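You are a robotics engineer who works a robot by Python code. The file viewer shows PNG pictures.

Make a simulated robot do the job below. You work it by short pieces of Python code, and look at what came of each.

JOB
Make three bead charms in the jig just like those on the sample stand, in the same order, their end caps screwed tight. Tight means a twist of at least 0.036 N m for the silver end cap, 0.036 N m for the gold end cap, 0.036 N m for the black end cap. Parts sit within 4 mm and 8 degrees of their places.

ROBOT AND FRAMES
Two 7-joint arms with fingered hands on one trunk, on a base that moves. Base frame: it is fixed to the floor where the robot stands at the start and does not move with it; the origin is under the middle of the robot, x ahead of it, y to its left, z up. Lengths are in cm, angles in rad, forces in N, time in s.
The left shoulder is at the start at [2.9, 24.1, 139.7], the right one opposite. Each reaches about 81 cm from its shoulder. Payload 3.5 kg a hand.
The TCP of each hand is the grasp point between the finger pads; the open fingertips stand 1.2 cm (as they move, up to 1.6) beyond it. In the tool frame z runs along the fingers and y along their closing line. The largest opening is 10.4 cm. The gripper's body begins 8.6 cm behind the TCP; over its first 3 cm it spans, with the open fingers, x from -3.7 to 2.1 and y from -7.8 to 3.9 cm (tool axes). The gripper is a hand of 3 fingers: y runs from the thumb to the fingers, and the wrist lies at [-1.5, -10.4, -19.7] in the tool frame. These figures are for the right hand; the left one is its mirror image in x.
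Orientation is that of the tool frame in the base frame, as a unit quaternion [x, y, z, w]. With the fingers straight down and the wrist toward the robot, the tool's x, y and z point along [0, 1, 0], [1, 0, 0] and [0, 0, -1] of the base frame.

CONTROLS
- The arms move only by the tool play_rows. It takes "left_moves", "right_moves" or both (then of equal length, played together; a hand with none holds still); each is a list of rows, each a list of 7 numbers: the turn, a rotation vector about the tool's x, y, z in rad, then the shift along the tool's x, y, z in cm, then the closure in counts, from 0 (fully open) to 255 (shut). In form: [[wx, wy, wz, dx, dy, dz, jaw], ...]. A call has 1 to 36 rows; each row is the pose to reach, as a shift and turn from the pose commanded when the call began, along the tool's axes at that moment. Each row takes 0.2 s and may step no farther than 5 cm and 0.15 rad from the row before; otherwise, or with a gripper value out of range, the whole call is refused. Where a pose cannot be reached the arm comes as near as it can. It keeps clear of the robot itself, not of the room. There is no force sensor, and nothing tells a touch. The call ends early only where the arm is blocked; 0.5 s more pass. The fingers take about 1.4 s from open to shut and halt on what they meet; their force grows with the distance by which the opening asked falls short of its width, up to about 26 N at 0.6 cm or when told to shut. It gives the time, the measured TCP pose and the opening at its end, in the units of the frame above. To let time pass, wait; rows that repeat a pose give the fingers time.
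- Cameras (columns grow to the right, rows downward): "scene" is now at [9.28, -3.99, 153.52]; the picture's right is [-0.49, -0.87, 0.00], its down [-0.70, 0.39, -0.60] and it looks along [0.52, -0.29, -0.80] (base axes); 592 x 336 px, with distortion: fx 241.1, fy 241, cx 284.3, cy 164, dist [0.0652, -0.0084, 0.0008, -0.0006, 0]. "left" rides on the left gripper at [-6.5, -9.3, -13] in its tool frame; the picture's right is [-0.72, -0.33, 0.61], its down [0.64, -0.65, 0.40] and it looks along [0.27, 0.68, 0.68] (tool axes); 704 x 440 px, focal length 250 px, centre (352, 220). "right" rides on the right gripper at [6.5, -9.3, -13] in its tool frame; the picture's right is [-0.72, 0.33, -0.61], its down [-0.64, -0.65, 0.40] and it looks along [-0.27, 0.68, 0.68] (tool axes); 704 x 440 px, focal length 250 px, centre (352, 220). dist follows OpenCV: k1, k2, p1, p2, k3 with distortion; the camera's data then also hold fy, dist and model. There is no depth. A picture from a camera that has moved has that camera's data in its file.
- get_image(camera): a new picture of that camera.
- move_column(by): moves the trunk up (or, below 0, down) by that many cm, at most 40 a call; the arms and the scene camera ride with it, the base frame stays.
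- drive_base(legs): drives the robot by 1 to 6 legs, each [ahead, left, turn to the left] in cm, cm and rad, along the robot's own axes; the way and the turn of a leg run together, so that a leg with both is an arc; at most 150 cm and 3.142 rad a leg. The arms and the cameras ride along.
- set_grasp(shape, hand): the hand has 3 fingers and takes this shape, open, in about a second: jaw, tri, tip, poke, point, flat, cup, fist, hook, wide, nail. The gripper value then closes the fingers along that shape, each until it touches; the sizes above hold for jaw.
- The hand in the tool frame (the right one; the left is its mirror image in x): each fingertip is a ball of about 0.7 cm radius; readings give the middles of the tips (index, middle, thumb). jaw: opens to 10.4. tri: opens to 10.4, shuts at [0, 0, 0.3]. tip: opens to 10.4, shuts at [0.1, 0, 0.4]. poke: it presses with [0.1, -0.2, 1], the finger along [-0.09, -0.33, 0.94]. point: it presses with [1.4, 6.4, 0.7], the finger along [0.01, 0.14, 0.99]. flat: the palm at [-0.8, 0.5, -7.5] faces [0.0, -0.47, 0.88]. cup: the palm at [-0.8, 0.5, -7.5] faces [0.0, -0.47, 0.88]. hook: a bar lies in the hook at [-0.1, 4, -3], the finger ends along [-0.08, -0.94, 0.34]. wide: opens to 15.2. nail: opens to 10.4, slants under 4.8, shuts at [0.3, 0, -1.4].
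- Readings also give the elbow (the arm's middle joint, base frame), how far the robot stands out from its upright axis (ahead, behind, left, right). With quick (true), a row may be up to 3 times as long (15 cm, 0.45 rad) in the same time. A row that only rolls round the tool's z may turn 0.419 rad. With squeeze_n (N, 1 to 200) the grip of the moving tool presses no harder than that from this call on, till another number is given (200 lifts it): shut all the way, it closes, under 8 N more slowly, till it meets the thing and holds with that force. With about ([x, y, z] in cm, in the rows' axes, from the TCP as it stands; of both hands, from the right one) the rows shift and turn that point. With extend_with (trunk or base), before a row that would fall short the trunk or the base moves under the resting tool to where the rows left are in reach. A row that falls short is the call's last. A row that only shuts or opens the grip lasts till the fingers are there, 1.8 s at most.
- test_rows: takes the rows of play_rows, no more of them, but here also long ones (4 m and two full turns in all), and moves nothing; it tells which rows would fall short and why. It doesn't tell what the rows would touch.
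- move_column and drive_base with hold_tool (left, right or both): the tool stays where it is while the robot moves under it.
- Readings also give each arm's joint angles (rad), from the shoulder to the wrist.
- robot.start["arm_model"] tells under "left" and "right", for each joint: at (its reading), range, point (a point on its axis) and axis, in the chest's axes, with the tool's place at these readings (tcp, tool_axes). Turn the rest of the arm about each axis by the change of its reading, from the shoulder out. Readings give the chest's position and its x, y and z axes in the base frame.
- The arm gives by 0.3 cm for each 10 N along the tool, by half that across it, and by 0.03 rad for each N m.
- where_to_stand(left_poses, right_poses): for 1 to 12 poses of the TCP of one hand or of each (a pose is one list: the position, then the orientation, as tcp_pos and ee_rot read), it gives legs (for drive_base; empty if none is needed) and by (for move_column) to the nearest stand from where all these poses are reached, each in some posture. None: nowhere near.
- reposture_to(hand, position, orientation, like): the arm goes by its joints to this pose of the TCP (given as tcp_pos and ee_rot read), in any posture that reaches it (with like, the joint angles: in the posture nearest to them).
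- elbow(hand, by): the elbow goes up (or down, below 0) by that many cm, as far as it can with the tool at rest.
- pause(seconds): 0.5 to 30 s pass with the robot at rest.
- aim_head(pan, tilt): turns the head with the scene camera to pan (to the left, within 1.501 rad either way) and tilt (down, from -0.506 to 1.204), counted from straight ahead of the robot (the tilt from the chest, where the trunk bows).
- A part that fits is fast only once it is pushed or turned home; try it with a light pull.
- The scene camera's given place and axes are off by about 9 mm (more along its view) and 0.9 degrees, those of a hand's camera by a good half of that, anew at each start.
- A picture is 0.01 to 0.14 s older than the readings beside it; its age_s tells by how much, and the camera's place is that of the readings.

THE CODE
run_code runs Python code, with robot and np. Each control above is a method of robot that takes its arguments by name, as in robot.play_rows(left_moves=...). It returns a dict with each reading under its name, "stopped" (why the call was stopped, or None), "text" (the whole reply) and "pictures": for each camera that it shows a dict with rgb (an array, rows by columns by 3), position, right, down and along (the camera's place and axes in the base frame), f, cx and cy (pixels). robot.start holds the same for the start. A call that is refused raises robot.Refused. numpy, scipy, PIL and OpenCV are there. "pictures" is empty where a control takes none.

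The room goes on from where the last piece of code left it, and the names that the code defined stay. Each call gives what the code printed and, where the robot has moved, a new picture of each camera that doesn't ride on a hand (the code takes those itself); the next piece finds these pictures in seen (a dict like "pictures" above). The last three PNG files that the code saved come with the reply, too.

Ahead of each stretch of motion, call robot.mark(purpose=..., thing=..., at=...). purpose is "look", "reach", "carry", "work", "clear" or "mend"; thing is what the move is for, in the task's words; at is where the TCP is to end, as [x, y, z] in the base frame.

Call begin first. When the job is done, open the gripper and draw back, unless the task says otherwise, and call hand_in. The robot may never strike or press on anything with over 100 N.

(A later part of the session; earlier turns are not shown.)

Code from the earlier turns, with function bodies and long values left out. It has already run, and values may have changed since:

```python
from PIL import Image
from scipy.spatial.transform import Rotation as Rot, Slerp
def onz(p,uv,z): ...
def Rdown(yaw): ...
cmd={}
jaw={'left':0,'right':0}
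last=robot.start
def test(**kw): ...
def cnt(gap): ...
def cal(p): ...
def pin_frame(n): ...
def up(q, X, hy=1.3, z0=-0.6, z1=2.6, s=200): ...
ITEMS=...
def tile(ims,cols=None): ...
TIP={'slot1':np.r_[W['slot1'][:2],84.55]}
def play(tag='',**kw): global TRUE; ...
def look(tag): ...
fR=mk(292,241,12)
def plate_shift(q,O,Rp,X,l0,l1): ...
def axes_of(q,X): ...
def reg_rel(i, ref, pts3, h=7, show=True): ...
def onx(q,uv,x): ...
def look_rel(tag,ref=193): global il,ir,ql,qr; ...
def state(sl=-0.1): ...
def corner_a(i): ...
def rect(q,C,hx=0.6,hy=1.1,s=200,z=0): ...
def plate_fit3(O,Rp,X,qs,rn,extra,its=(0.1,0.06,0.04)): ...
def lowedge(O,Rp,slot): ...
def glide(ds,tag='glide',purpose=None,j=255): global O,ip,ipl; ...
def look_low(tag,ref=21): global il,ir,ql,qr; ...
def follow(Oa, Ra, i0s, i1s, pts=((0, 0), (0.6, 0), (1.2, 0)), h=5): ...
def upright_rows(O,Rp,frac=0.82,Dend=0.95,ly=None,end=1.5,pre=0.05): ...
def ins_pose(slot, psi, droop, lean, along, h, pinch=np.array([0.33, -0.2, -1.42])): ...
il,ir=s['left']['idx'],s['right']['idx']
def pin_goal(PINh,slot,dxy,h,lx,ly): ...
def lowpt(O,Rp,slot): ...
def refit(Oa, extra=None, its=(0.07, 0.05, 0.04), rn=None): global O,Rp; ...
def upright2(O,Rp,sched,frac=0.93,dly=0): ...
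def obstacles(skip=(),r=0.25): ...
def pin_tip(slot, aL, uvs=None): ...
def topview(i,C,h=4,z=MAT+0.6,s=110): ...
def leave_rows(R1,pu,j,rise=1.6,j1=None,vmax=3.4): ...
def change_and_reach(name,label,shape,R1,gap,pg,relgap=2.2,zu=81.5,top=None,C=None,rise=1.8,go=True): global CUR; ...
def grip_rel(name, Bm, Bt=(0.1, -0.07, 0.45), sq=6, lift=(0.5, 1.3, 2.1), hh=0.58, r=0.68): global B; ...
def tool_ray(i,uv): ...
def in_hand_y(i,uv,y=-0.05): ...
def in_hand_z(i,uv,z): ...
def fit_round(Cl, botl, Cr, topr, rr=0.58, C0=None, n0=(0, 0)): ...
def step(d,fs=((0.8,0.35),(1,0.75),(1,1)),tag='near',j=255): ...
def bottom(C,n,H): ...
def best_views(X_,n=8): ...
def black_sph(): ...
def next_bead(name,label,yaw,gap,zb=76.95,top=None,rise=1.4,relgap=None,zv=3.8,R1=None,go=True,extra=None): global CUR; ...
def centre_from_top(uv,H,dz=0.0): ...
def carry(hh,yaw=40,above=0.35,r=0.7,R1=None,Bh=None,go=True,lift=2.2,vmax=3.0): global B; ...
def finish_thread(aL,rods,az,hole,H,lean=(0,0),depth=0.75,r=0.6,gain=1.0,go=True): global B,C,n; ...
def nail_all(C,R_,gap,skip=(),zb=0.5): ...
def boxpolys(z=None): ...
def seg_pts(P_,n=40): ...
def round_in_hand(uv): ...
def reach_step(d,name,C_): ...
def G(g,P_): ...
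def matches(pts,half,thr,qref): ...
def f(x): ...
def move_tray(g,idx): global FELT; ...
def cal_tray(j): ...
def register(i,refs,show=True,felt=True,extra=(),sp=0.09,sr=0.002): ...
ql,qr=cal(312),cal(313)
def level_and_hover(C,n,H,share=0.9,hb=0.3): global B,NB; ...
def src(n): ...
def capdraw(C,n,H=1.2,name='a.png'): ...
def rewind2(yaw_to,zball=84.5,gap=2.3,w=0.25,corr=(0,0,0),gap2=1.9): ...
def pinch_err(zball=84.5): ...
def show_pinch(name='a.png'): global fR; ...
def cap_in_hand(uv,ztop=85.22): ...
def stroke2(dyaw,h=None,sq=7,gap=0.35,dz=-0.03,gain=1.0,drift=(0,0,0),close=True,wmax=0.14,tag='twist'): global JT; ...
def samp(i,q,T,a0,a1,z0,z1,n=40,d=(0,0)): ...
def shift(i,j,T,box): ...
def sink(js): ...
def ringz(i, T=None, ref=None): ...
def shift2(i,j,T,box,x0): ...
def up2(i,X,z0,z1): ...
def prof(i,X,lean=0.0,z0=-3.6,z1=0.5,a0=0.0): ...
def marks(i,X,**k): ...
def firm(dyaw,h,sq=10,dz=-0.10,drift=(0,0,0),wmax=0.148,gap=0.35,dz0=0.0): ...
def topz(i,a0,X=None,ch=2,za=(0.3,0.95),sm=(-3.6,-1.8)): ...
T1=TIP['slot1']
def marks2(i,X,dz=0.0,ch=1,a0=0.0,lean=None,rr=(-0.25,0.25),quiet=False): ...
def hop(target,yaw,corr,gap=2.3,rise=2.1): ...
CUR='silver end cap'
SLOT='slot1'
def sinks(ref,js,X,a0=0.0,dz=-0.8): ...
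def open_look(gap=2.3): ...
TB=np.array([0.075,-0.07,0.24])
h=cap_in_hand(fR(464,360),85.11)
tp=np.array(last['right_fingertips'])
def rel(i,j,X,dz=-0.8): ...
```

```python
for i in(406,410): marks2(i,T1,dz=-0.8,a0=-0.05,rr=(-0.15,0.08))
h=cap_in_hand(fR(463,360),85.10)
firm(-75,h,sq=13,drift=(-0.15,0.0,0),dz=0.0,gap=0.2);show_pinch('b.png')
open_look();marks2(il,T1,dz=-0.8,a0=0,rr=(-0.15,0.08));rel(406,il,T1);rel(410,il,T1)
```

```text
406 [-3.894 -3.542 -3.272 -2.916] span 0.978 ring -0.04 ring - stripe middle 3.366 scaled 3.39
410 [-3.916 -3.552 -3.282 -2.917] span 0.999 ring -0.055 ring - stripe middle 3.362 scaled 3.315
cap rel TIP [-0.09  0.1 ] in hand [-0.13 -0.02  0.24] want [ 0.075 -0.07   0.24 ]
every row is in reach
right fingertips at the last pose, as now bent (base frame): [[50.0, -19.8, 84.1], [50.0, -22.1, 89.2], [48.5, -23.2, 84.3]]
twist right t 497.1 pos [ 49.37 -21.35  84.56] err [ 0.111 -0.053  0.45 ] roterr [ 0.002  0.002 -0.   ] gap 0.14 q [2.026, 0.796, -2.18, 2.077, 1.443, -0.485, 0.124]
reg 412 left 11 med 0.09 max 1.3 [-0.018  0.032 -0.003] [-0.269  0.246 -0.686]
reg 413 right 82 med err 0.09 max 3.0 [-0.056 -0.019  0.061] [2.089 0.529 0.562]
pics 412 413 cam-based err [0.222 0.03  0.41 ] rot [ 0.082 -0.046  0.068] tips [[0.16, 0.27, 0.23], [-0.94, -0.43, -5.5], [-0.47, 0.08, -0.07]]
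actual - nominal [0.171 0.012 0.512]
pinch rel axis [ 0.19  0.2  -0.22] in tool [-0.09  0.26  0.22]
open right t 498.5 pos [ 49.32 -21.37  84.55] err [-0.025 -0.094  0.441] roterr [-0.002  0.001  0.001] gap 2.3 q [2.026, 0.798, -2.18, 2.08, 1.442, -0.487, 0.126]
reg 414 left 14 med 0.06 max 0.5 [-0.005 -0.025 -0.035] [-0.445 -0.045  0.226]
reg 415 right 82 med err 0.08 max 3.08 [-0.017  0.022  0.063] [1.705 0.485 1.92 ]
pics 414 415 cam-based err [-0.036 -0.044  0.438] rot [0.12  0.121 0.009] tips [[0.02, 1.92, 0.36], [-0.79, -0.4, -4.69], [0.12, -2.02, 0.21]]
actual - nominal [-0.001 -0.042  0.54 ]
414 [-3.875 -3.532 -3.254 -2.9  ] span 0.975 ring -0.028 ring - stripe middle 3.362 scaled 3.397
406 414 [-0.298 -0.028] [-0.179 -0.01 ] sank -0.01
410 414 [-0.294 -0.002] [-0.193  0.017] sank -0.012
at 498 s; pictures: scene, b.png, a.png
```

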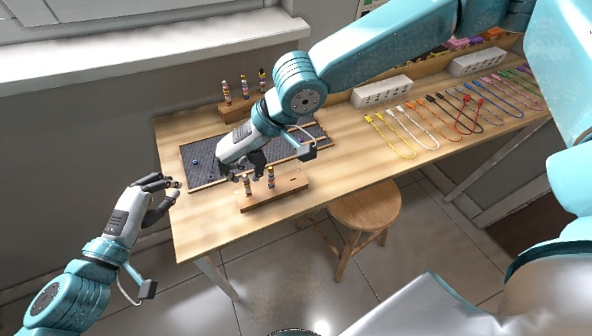

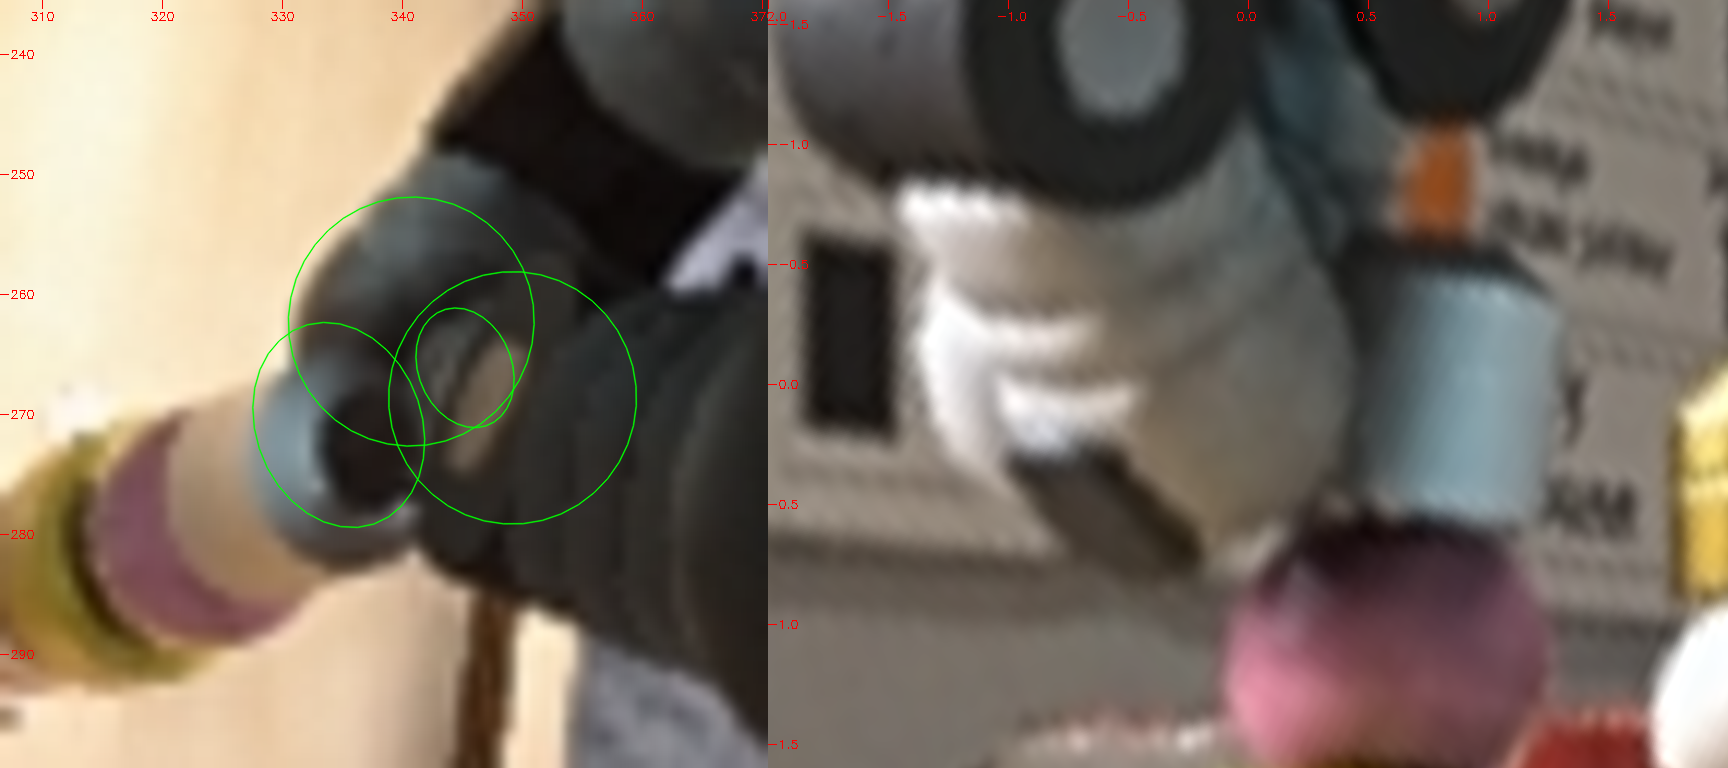

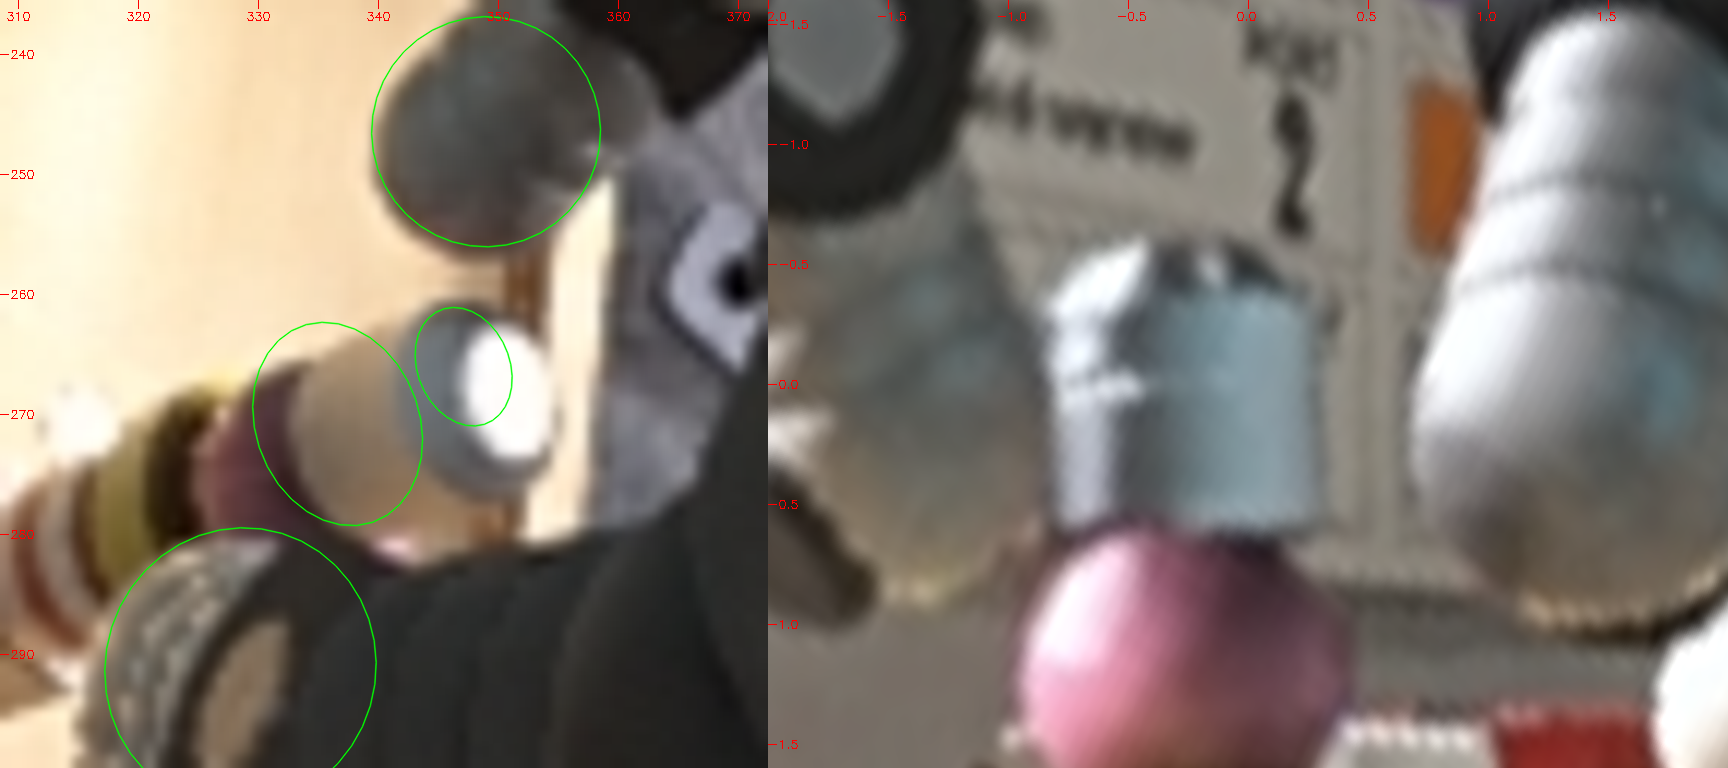

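```python
for i in(400,402,390,386,380):
    s=shift2(i,414,T1,(-0.7,0.35,-4.0,-2.7),(0.03,0));c=shift2(i,414,T1,(-0.8,0.2 if i!=402 else -0.2,-0.7,0.7),(0.05,0));y=shift2(i,414,T1,(-0.8,0.3,-2.7,-1.7),(0.03,0));b=shift2(i,414,T1,(-0.7,0.1 if i!=402 else -0.2,-0.85,-0.35),(0.05,0));print(i,c.round(3),s.round(3),y.round(3),b.round(3),(c[1]-s[1]).round(3),(b[1]-s[1]).round(3))
ims=[up(cal(i),T1+[0.28,0.1,0],hy=0.75,z0=-3.1,z1=0.8,s=320) for i in(390,400,402,414)]
a=tile(ims,4).copy()
for y in range(0,a.shape[0],64): a[y,::4]=(0,255,0)
Image.fromarray(a).save('b.png')
```

```text
400 [ 0.042 -0.032] [ 0.012 -0.005] [ 0.022 -0.013] [ 0.002 -0.038] -0.027 -0.033
402 [ 0.017 -0.038] [ 0.014 -0.004] [ 0.015 -0.011] [-0.027 -0.067] -0.034 -0.063
390 [-0.035 -0.043] [-0.036  0.006] [-0.043  0.004] [-0.084 -0.053] -0.049 -0.059
386 [-0.048 -0.064] [-0.037 -0.006] [-0.042 -0.011] [-0.099 -0.081] -0.058 -0.075
380 [-0.052 -0.061] [-0.031 -0.005] [-0.037 -0.009] [-0.098 -0.078] -0.056 -0.072
at 498 s; pictures: b.png
```

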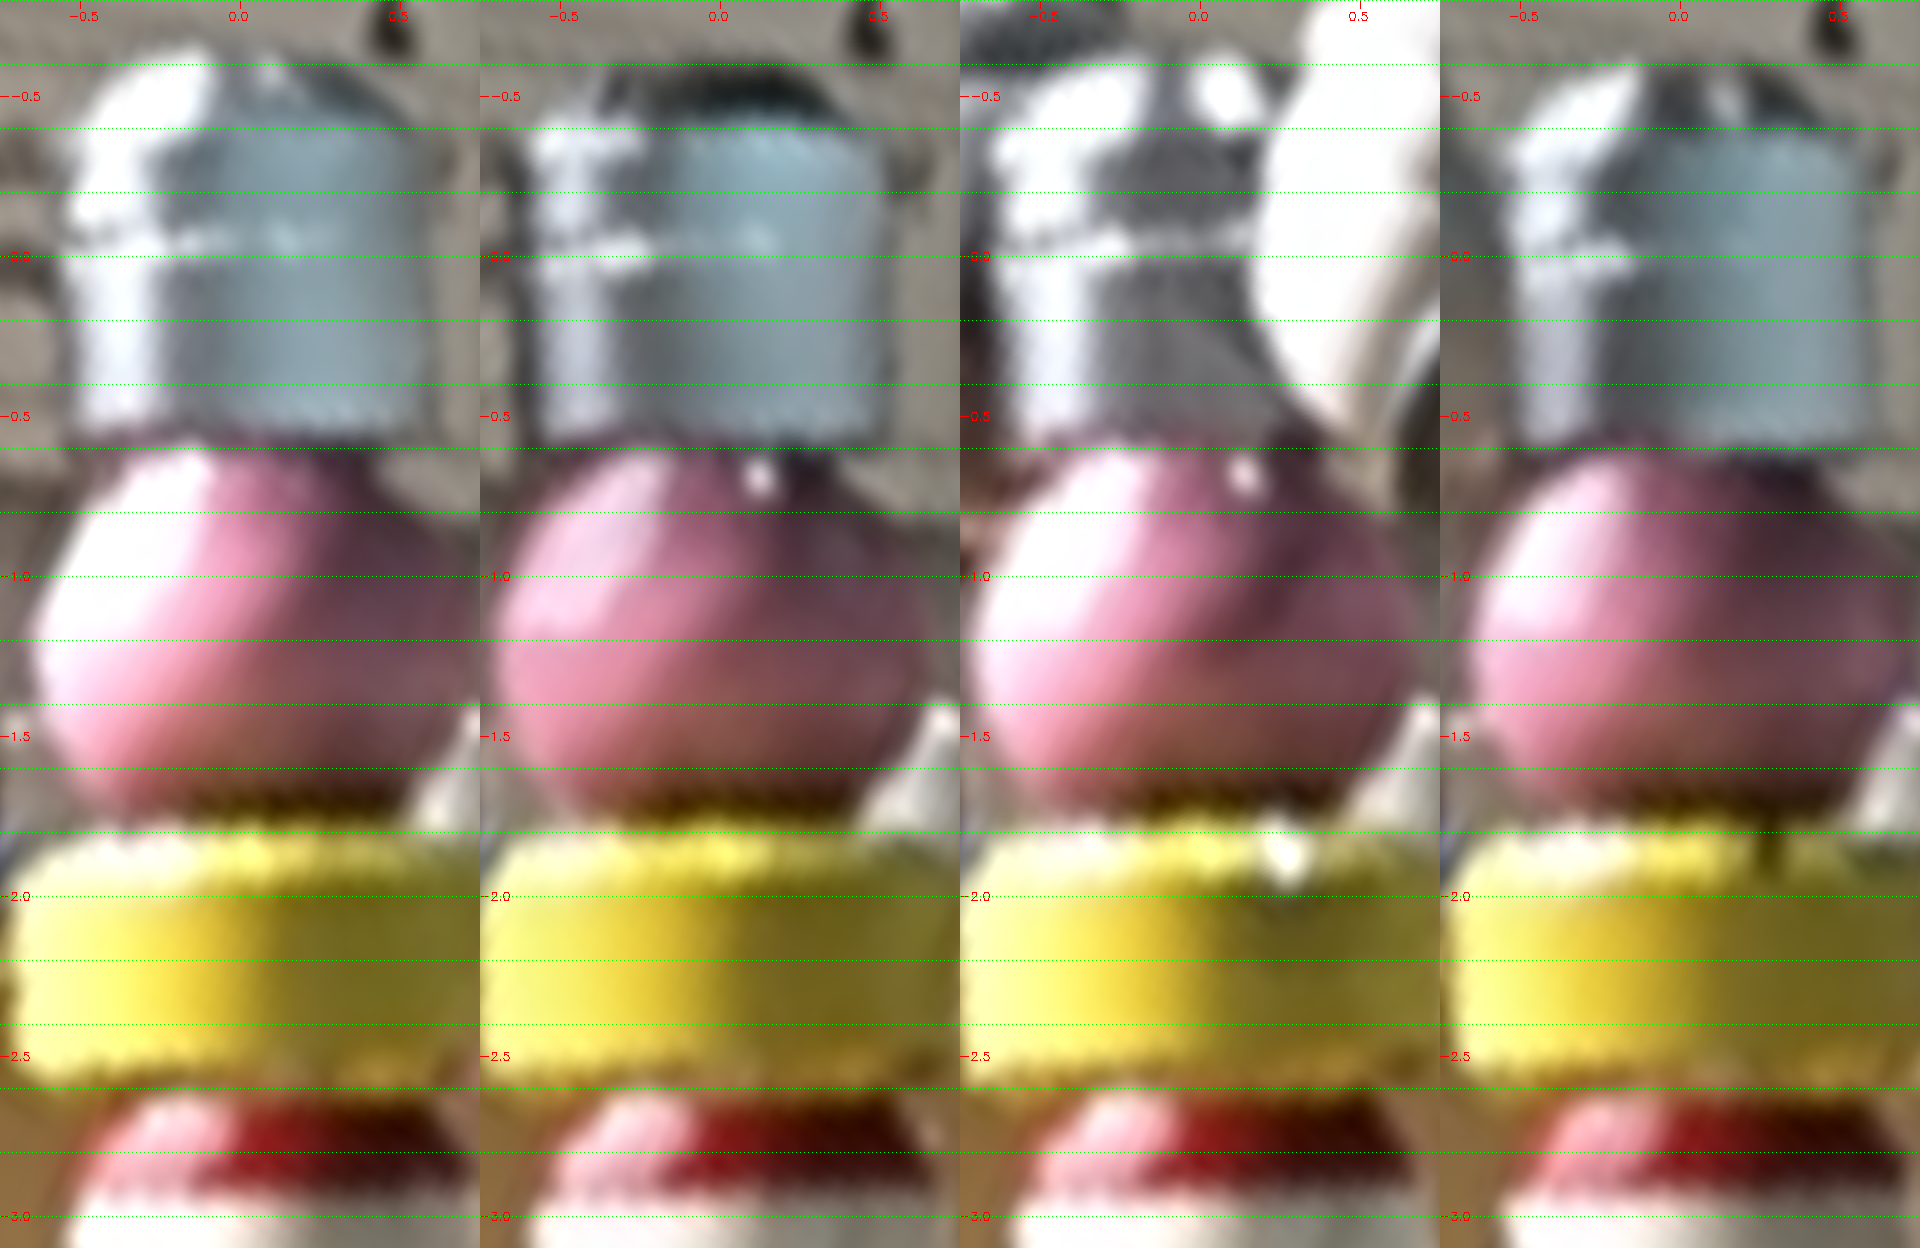

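```python
T2=TIP['slot2']
for i in(338,342,348,356,364,374): marks2(i,T2,ch=0,a0=-0.1,lean=0,rr=(-0.2,0.15))
marks2(380,T2,ch=0,a0=-0.42,lean=-0.04,rr=(-0.2,0.15));marks2(386,T2,ch=0,a0=-0.15,lean=0,rr=(-0.2,0.05))
for i in(392,396,400,402,406,410,414): marks2(i,T2,ch=0,a0=-0.05,lean=0,rr=(-0.2,0.05))
ims=[up(cal(i),T2,hy=0.7,z0=-2.6,z1=0.8,s=270) for i in(364,374,386,392,402)]
a=tile(ims,5).copy()
for y in range(0,a.shape[0],54): a[y,::4]=(0,255,0)
Image.fromarray(a).save('b.png')
```

```text
338 [-3.109 -2.764 -2.482 -2.132] span 0.977 ring 0.048 ring - stripe middle 2.669 scaled 2.692
342 [-3.12  -2.755 -2.489 -2.136] span 0.984 ring 0.011 ring - stripe middle 2.636 scaled 2.64
348 [-3.118 -2.768 -2.488 -2.139] span 0.979 ring -0.019 ring - stripe middle 2.609 scaled 2.624
356 [-3.119 -2.76  -2.481 -2.141] span 0.978 ring -0.029 ring - stripe middle 2.597 scaled 2.614
364 [-3.131 -2.759 -2.485 -2.137] span 0.993 ring -0.046 ring - stripe middle 2.582 scaled 2.56
374 [-3.128 -2.768 -2.493 -2.145] span 0.983 ring -0.079 ring - stripe middle 2.555 scaled 2.559
380 [-3.119 -2.762 -2.484 -2.141] span 0.977 ring -0.086 ring - stripe middle 2.541 scaled 2.561
386 [-3.139 -2.775 -2.499 -2.159] span 0.98 ring -0.098 ring - stripe middle 2.545 scaled 2.558
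392 [-3.137 -2.775 -2.503 -2.158] span 0.979 ring -0.09 ring - stripe middle 2.553 scaled 2.569
396 [-3.142 -2.776 -2.498 -2.158] span 0.983 ring -0.088 ring - stripe middle 2.556 scaled 2.56
400 [-3.14  -2.775 -2.506 -2.158] span 0.981 ring -0.062 ring - stripe middle 2.583 scaled 2.592
402 [-3.133 -2.767 -2.499 -2.152] span 0.981 ring -0.087 ring - stripe middle 2.551 scaled 2.56
406 [-3.139 -2.778 -2.504 -2.158] span 0.981 ring -0.092 ring - stripe middle 2.553 scaled 2.564
410 [-3.14  -2.788 -2.503 -2.163] span 0.977 ring -0.096 ring - stripe middle 2.552 scaled 2.572
414 [-3.134 -2.773 -2.499 -2.151] span 0.983 ring -0.077 ring - stripe middle 2.562 scaled 2.566
at 498 s; pictures: b.png
```

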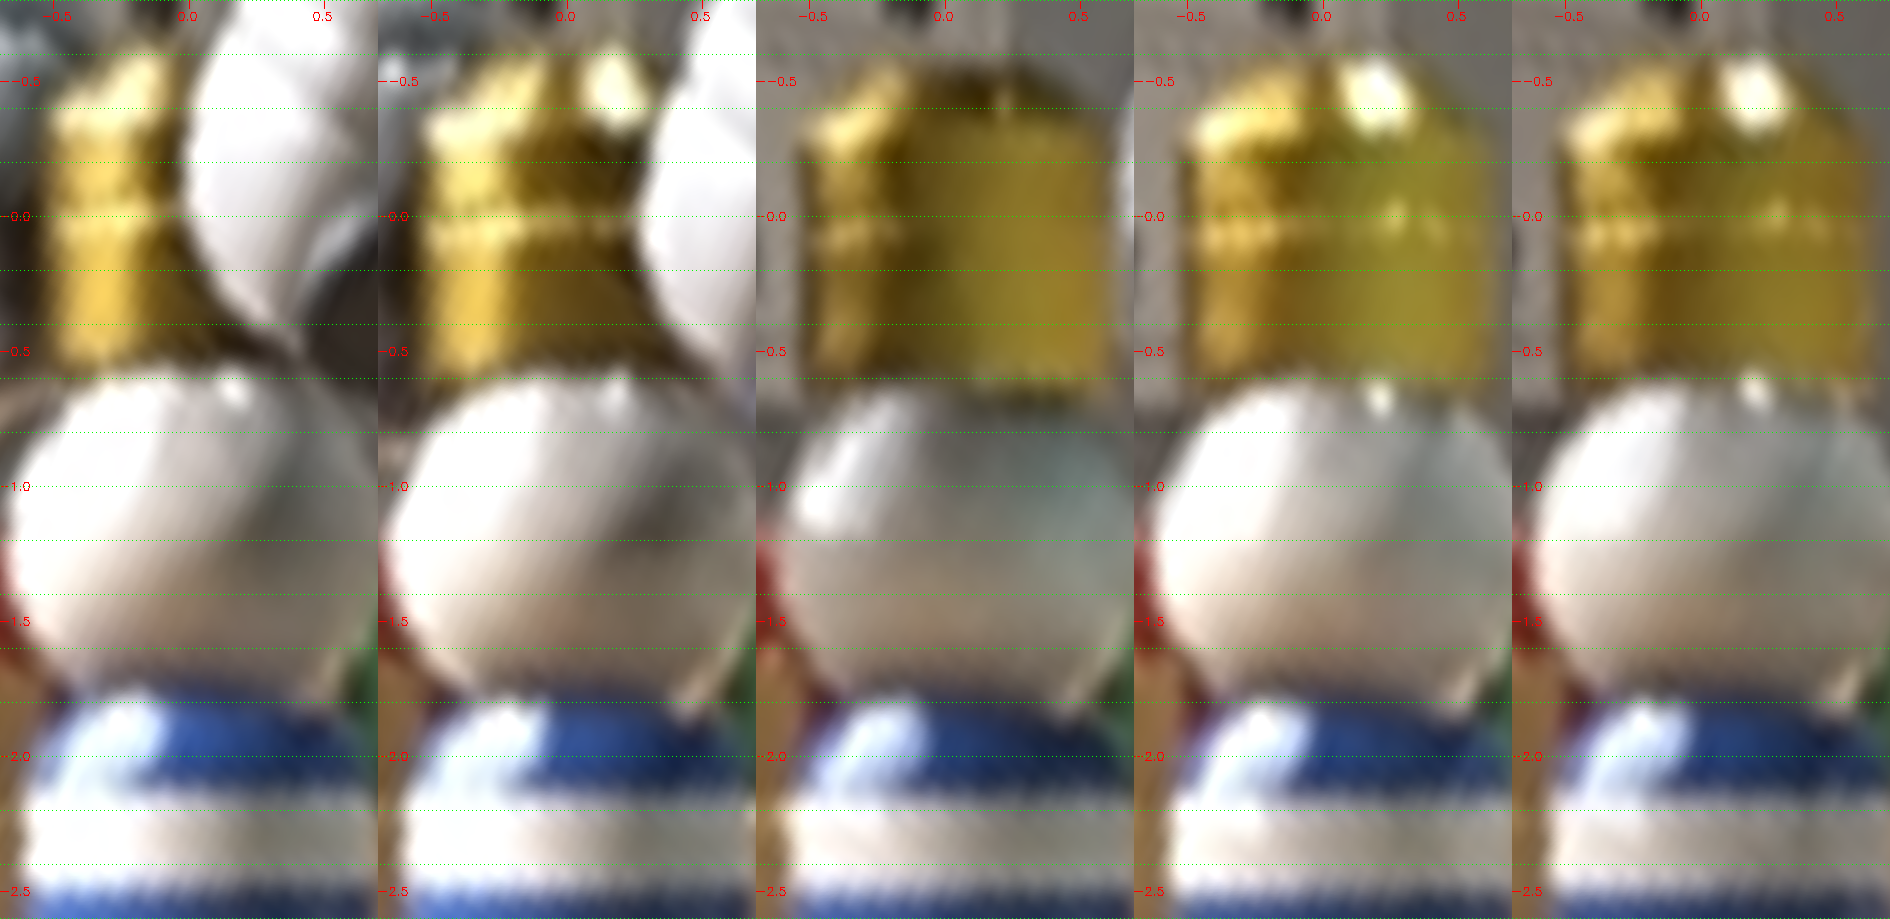

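```python
Xc=onz(qr,fR(507,390),85.08);off=(Xc-TIP[SLOT])*[1,1,0];print(off)
rewind2(146,zball=84.34,corr=off+[0.14,-0.03,-0.02],gap2=2.3);show_pinch()
```

```text
[ 0.401 -0.002  0.   ]
every row is in reach
right fingertips at the last pose, as now bent (base frame): [[48.1, -20.5, 84.1], [50.5, -21.1, 89.2], [51.3, -22.8, 84.2]]
rewind right t 500.7 pos [ 49.59 -21.48  84.49] err [-0.135 -0.079  0.363] roterr [0.003 0.001 0.001] gap 2.2 q [1.747, 0.504, -1.81, 1.452, 2.238, -1.398, -1.74]
reg 416 left 13 med 0.12 max 0.66 [ 0.     0.002 -0.015] [-0.246  0.147 -0.171]
reg 417 right 54 med err 1.04 max 3.23 [ 0.005 -0.225  0.103] [ 0.143 -2.015  0.284]
pics 416 417 cam-based err [-0.226 -0.008  0.35 ] rot [-0.055  0.084  0.023] tips [[0.02, 1.92, 0.36], [-0.79, -0.4, -4.69], [0.12, -2.02, 0.21]]
actual - nominal [-0.227 -0.016  0.458]
pinch rel axis [ 0.32 -0.01 -0.1 ] in tool [-0.17 -0.27  0.1 ]
at 501 s; pictures: scene, a.png
```

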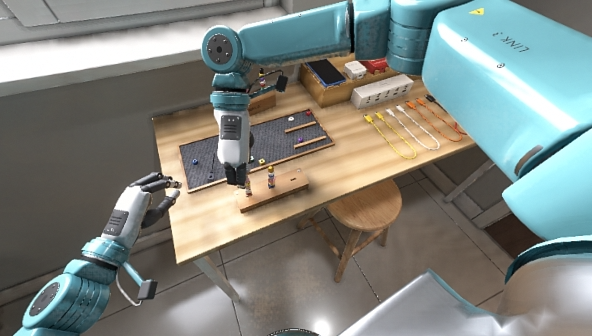

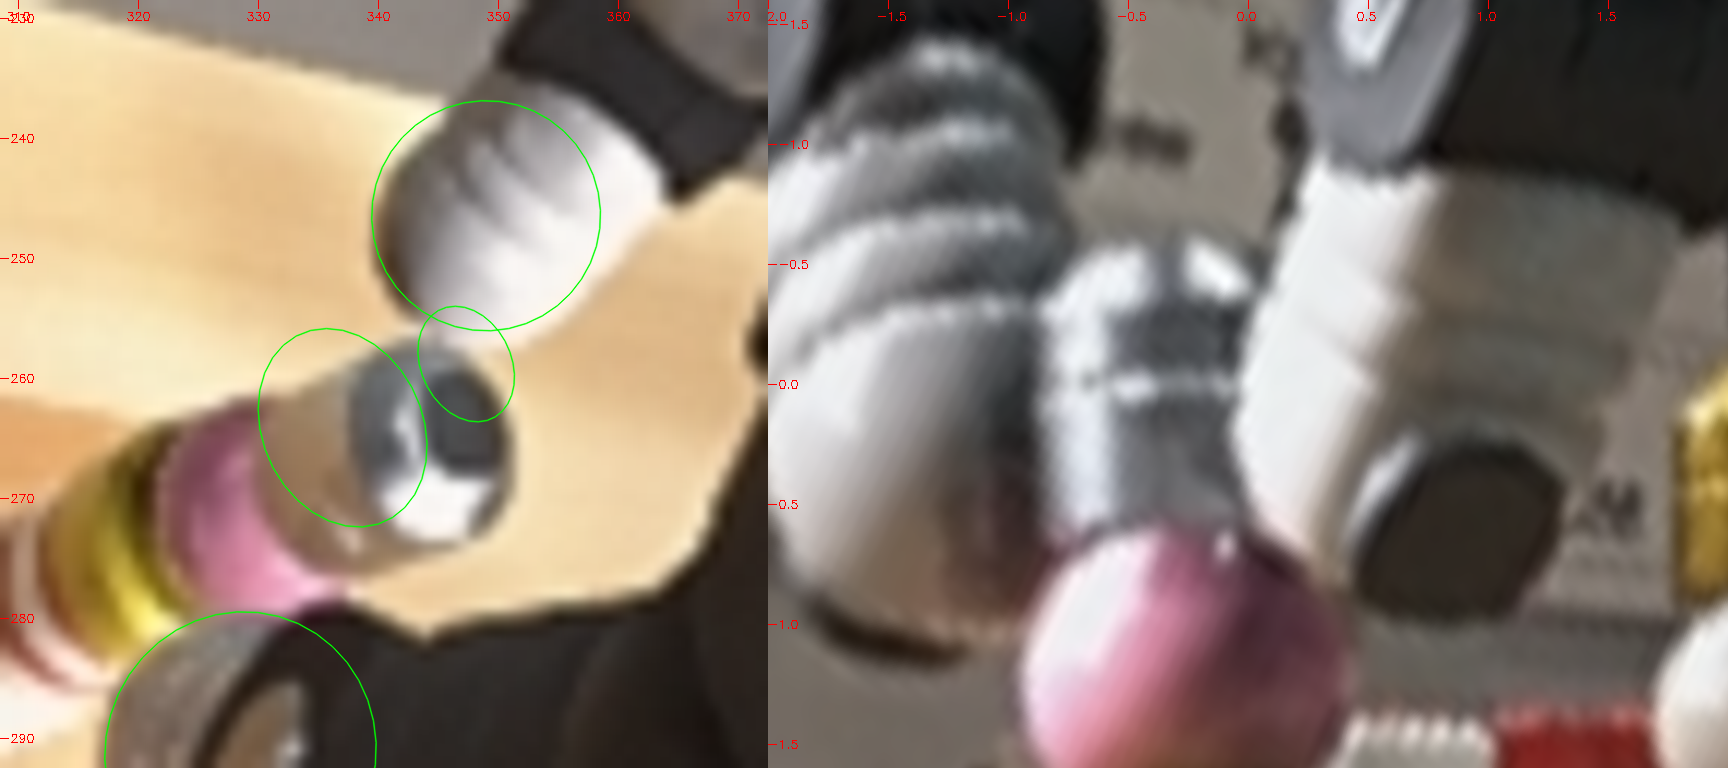

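```python
def long_stroke(dyaw,h,sq,knots,dz0=0.0,wmax=0.148,gap=0.35,tag='twist'):
    # knots: (share of the stroke, drift of the pinch point)
    p0,R0=cmd['right'];j=cnt(gap);p1=p0+R0@((h-TB)*[1,1,0])+[0,0,dz0]
    P=([(p1,R0,jaw['right'])] if np.linalg.norm(p1-p0)>0.05 else [])+[(p1,R0,j)]
    n=int(np.ceil(abs(np.radians(dyaw))/wmax));c=p1+R0@TB;ks=np.array([0]+[k for k,_ in knots]);ds=np.array([(0,0,0)]+[d for _,d in knots],float)
    for k in range(1,n+1):
        R_=Rot.from_euler('z',dyaw*k/n,degrees=True).as_matrix()@R0;P.append((c+[np.interp(k/n,ks,ds[:,m]) for m in range(3)]-R_@TB,R_,j))
    r_=test(right=P);assert r_['text'].startswith('every')
    robot.mark(purpose='work',thing=CUR,at=[float(v) for v in P[-1][0]]);play(tag,right=P,squeeze_n=sq);look(tag);pinch_err()
h=cap_in_hand(fR(467,425),85.08)
long_stroke(-145,h,6.5,[(0.5,(-0.48,-0.02,-0.03)),(0.8,(-0.50,0.03,-0.06)),(1,(-0.48,0.12,-0.12))],dz0=0.08);show_pinch('b.png')
open_look()
```

```text
cap rel TIP [0.3  0.05] in hand [ 0.03 -0.03  0.24] want [ 0.075 -0.07   0.24 ]
every row is in reach
right fingertips at the last pose, as now bent (base frame): [[51.2, -21.5, 84.1], [48.9, -22.4, 89.2], [47.3, -21.5, 84.2]]
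twist right t 505.8 pos [ 49.33 -21.49  84.64] err [ 0.055 -0.095  0.57 ] roterr [-0.004  0.001 -0.004] gap 0.78 q [1.759, 0.667, -1.883, 2.314, 0.693, -1.435, 1.782]
reg 418 left 11 med 0.1 max 0.6 [-0.03   0.027 -0.004] [-0.716 -0.263 -0.032]
reg 419 right 87 med err 0.2 max 2.55 [-0.024  0.012 -0.086] [1.353 2.935 2.433]
pics 418 419 cam-based err [-0.041 -0.166  0.572] rot [-0.209 -0.174 -0.092] tips [[0.12, 0.99, 0.35], [-0.76, -0.34, -5.42], [0.09, -1.23, 0.31]]
actual - nominal [-0.086 -0.169  0.664]
pinch rel axis [-0.03  0.02 -0.1 ] in tool [ 0.02 -0.03  0.1 ]
open right t 507.4 pos [ 49.4 -21.5  84.4] err [ 0.097 -0.074  0.289] roterr [ 0.     0.001 -0.002] gap 2.24 q [1.756, 0.667, -1.883, 2.311, 0.691, -1.433, 1.78]
reg 420 left 14 med 0.16 max 0.39 [-0.012 -0.017 -0.021] [-0.338 -0.18   0.497]
reg 421 right 88 med err 0.2 max 2.58 [ 0.02   0.034 -0.028] [0.801 2.653 1.363]
pics 420 421 cam-based err [-0.023 -0.134  0.371] rot [-0.014  0.06  -0.095] tips [[-0.07, 1.92, 0.36], [-0.91, -0.47, -4.7], [0.08, -1.89, 0.33]]
actual - nominal [-0.041 -0.168  0.503]
at 507 s; pictures: scene, b.png, a.png
```

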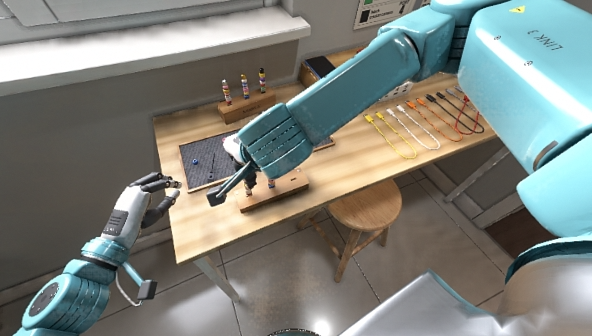

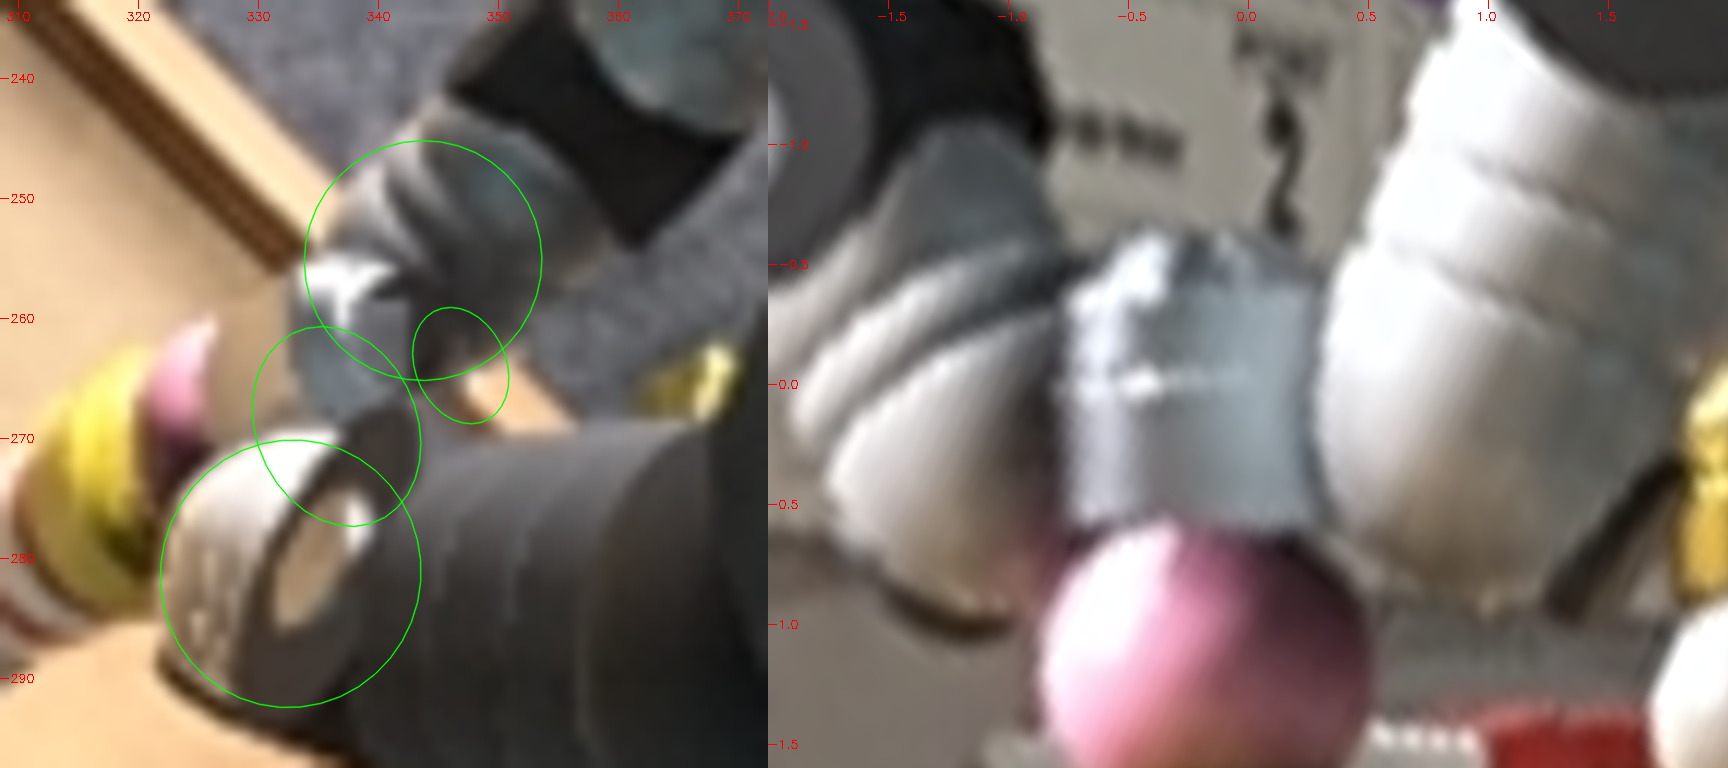

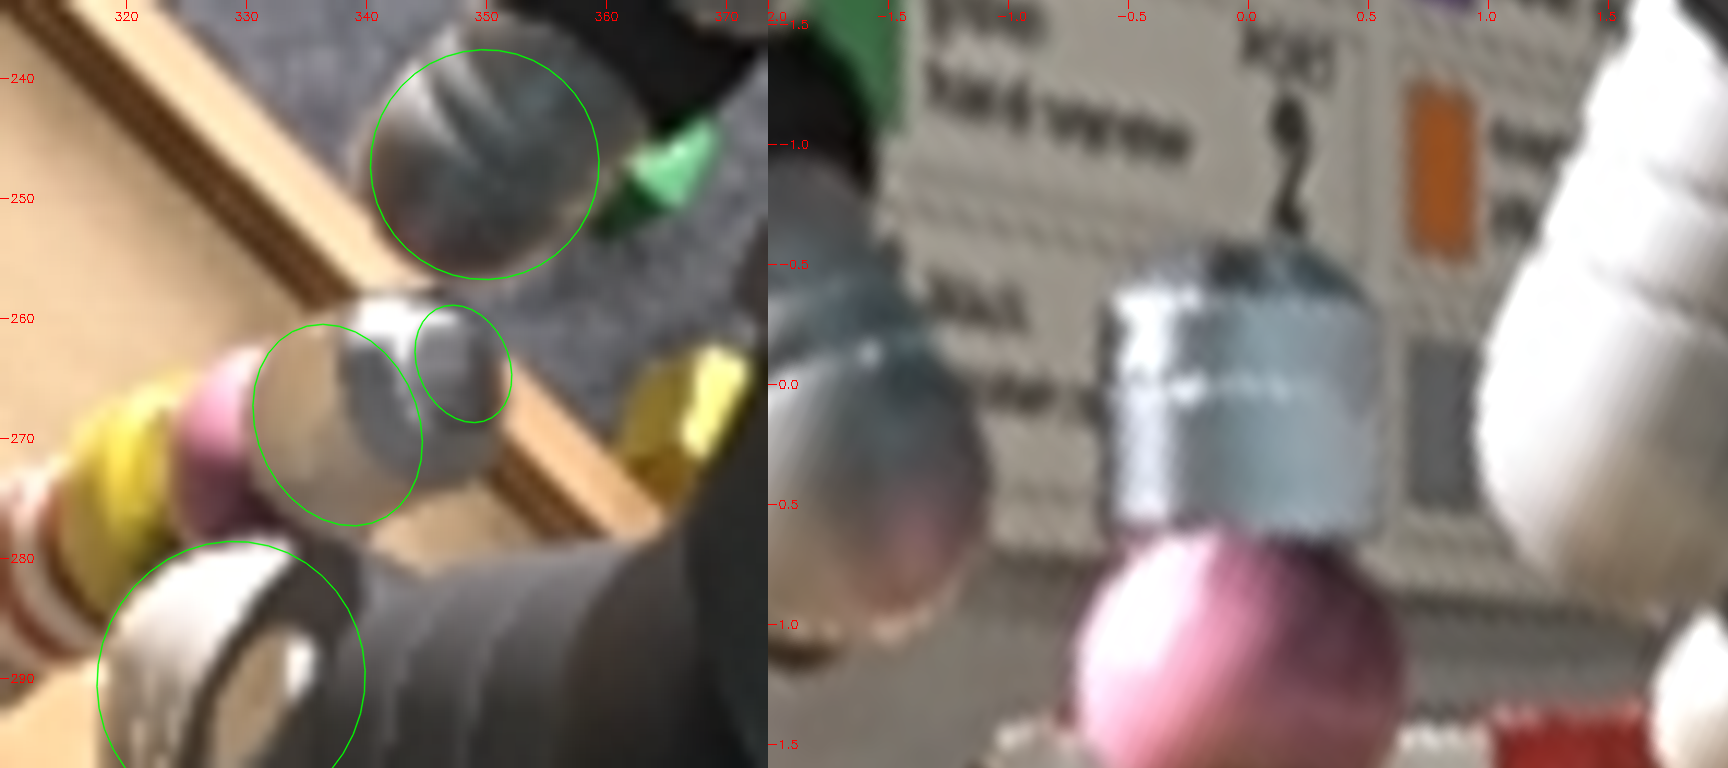

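```python
for i,a in((380,-0.28),(386,-0.28),(392,-0.45),(396,0.0),(400,-0.34),(402,-0.4),(406,-0.05),(410,-0.05),(414,-0.4),(416,-0.35),(418,-0.25),(420,-0.03)): marks2(i,T1,dz=-0.8,a0=a,rr=(-0.15,0.1))
for i,a in((386,-0.28),(400,-0.34),(406,0),(410,0),(414,-0.28),(416,-0.28)):
    s=shift2(i,420,T1,(-0.5+a*.6,0.5+a*.6,-4.0,-2.7),(-a*0.6,0));c=shift2(i,420,T1,(-0.5+a,0.2+a,-0.75,0.3),(-a,0));print(i,c.round(3),s.round(3),round(c[1]-s[1]-0.15*c[0]/7.5,3))
ims=[up(cal(i),T1+d,hy=0.7,z0=-3.1,z1=0.8,s=270) for i,d in((400,np.array([.3,.12,0])),(406,0),(410,0),(416,np.array([.26,.1,0])),(420,0))]
a=tile(ims,5).copy()
for y in range(0,a.shape[0],54): a[y,::4]=(0,255,0)
Image.fromarray(a).save('b.png')
```

```text
380 [-3.891 -3.537 -3.268 -2.916] span 0.975 ring -0.007 ring - stripe middle 3.396 scaled 3.429
386 [-3.898 -3.543 -3.275 -2.922] span 0.977 ring -0.016 ring - stripe middle 3.394 scaled 3.422
392 [-3.9   -3.535 -3.278 -2.917] span 0.983 ring -0.027 ring - stripe middle 3.381 scaled 3.386
396 [-3.923 -3.563 -3.294 -2.932] span 0.991 ring -0.014 ring - stripe middle 3.414 scaled 3.393
400 [-3.894 -3.538 -3.266 -2.913] span 0.981 ring -0.036 ring - stripe middle 3.367 scaled 3.381
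402 [-3.889 -3.531 -3.265 -2.912] span 0.977 ring -0.026 ring - stripe middle 3.374 scaled 3.401
406 [-3.894 -3.542 -3.272 -2.916] span 0.978 ring -0.04 ring - stripe middle 3.366 scaled 3.39
410 [-3.916 -3.552 -3.282 -2.917] span 0.999 ring -0.055 ring - stripe middle 3.362 scaled 3.315
414 [-3.889 -3.533 -3.269 -2.912] span 0.977 ring -0.071 ring - stripe middle 3.33 scaled 3.358
416 [-3.895 -3.545 -3.266 -2.916] span 0.978 ring -0.065 ring - stripe middle 3.341 scaled 3.363
418 [-3.938 -3.58  -3.304 -2.942] span 0.996 ring -0.047 ring - stripe middle 3.394 scaled 3.357
420 [-3.913 -3.561 -3.284 -2.927] span 0.986 ring -0.071 ring - stripe middle 3.35 scaled 3.346
386 [ 0.25 -0.05] [ 0.162 -0.021] -0.033
400 [ 0.327 -0.028] [ 0.22 -0.02] -0.015
406 [-0.012 -0.04 ] [ 0.032 -0.027] -0.013
410 [-0.005 -0.008] [0.008 0.001] -0.009
414 [0.295 0.009] [ 0.205 -0.015] 0.018
416 [ 0.25  -0.017] [ 0.182 -0.028] 0.006
at 507 s; pictures: b.png
```

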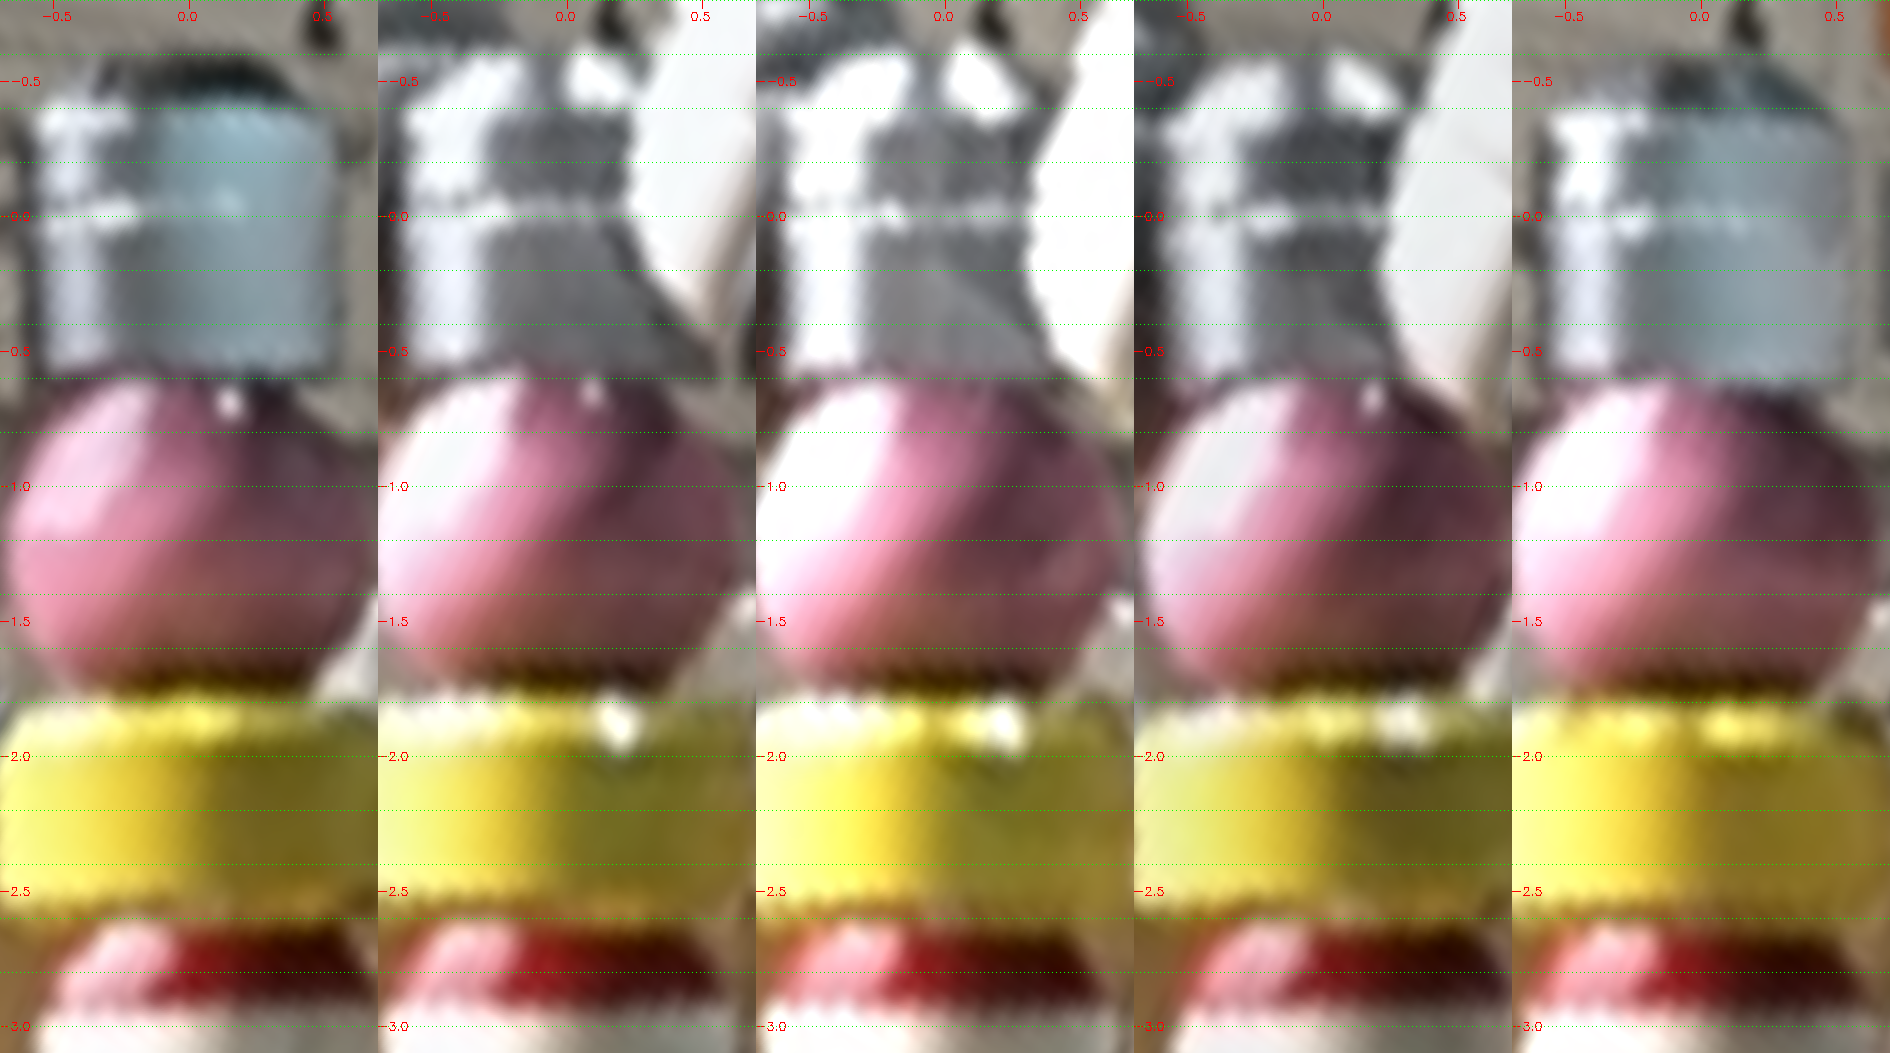

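```python
import linecache
hits=[]
for k in range(1,400):
    L=linecache.getlines('code%d'%k)
    t=''.join(L)
    if "'gold" in t and ('pin_frame' in t or 'gold pin' in t or 'goldeye' in t): hits.append(k)
print(hits)
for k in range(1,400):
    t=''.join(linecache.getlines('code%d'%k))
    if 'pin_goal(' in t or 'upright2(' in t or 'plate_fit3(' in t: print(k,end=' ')
```

```text
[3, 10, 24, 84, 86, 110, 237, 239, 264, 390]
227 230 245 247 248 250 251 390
at 507 s; pictures: none, as the robot has not moved
```

```python
e,u,yaw=pin_frame('black');print(e,u,yaw,list(ITEMS))
for al in(3.0,3.3,3.6,4.0,4.4,5.0,5.6,6.2,6.8):
    print(al,[(rx,nail_all(e+u*al,Rdown(yaw)@Rot.from_euler('x',rx,degrees=True).as_matrix(),1.15)[0]) for rx in(0,-5,-8,-12,-16)])
print(best_views(e+u*4,8))
```

```text
[ 59.115 -15.727  76.282] [ 0.906 -0.424 -0.   ] 64.92599136480882 ['greencube', 'yellowcube', 'pinkdisc', 'whitedisc', 'redround2', 'blueround', 'purpleround', 'greenstripe', 'blackcap']
3.0 [(0, ('blueround', -0.14)), (-5, ('blueround', 0.24)), (-8, ('blueround', 0.46)), (-12, ('blueround', 0.76)), (-16, ('blueround', 0.94))]
3.3 [(0, ('blueround', -0.16)), (-5, ('blueround', 0.22)), (-8, ('blueround', 0.45)), (-12, ('blueround', 0.59)), (-16, ('blueround', 0.73))]
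3.6 [(0, ('blueround', -0.12)), (-5, ('blueround', 0.1)), (-8, ('blueround', 0.23)), (-12, ('blueround', 0.39)), (-16, ('blueround', 0.54))]
4.0 [(0, ('blueround', -0.37)), (-5, ('blueround', -0.17)), (-8, ('blueround', -0.02)), (-12, ('blueround', 0.16)), (-16, ('blackcap', 0.3))]
4.4 [(0, ('blueround', -0.61)), (-5, ('blueround', -0.36)), (-8, ('blueround', -0.19)), (-12, ('blueround', 0.02)), (-16, ('blackcap', -0.05))]
5.0 [(0, ('blueround', -0.67)), (-5, ('blueround', -0.4)), (-8, ('blueround', -0.23)), (-12, ('blackcap', -0.35)), (-16, ('blackcap', -0.54))]
5.6 [(0, ('blueround', -0.36)), (-5, ('blackcap', -0.33)), (-8, ('blackcap', -0.51)), (-12, ('blackcap', -0.69)), (-16, ('blackcap', -0.86))]
6.2 [(0, ('blackcap', -0.16)), (-5, ('blackcap', -0.36)), (-8, ('blackcap', -0.54)), (-12, ('blackcap', -0.72)), (-16, ('blackcap', -0.85))]
6.8 [(0, ('blackcap', 0.02)), (-5, ('blackcap', -0.14)), (-8, ('blackcap', -0.28)), (-12, ('blackcap', -0.43)), (-16, ('blackcap', -0.51))]
[(12.1, 103), (12.9, 101), (14.0, 105), (14.3, 113), (14.6, 111), (15.2, 291), (15.5, 289), (15.9, 283)]
at 507 s; pictures: none, as the robot has not moved
```

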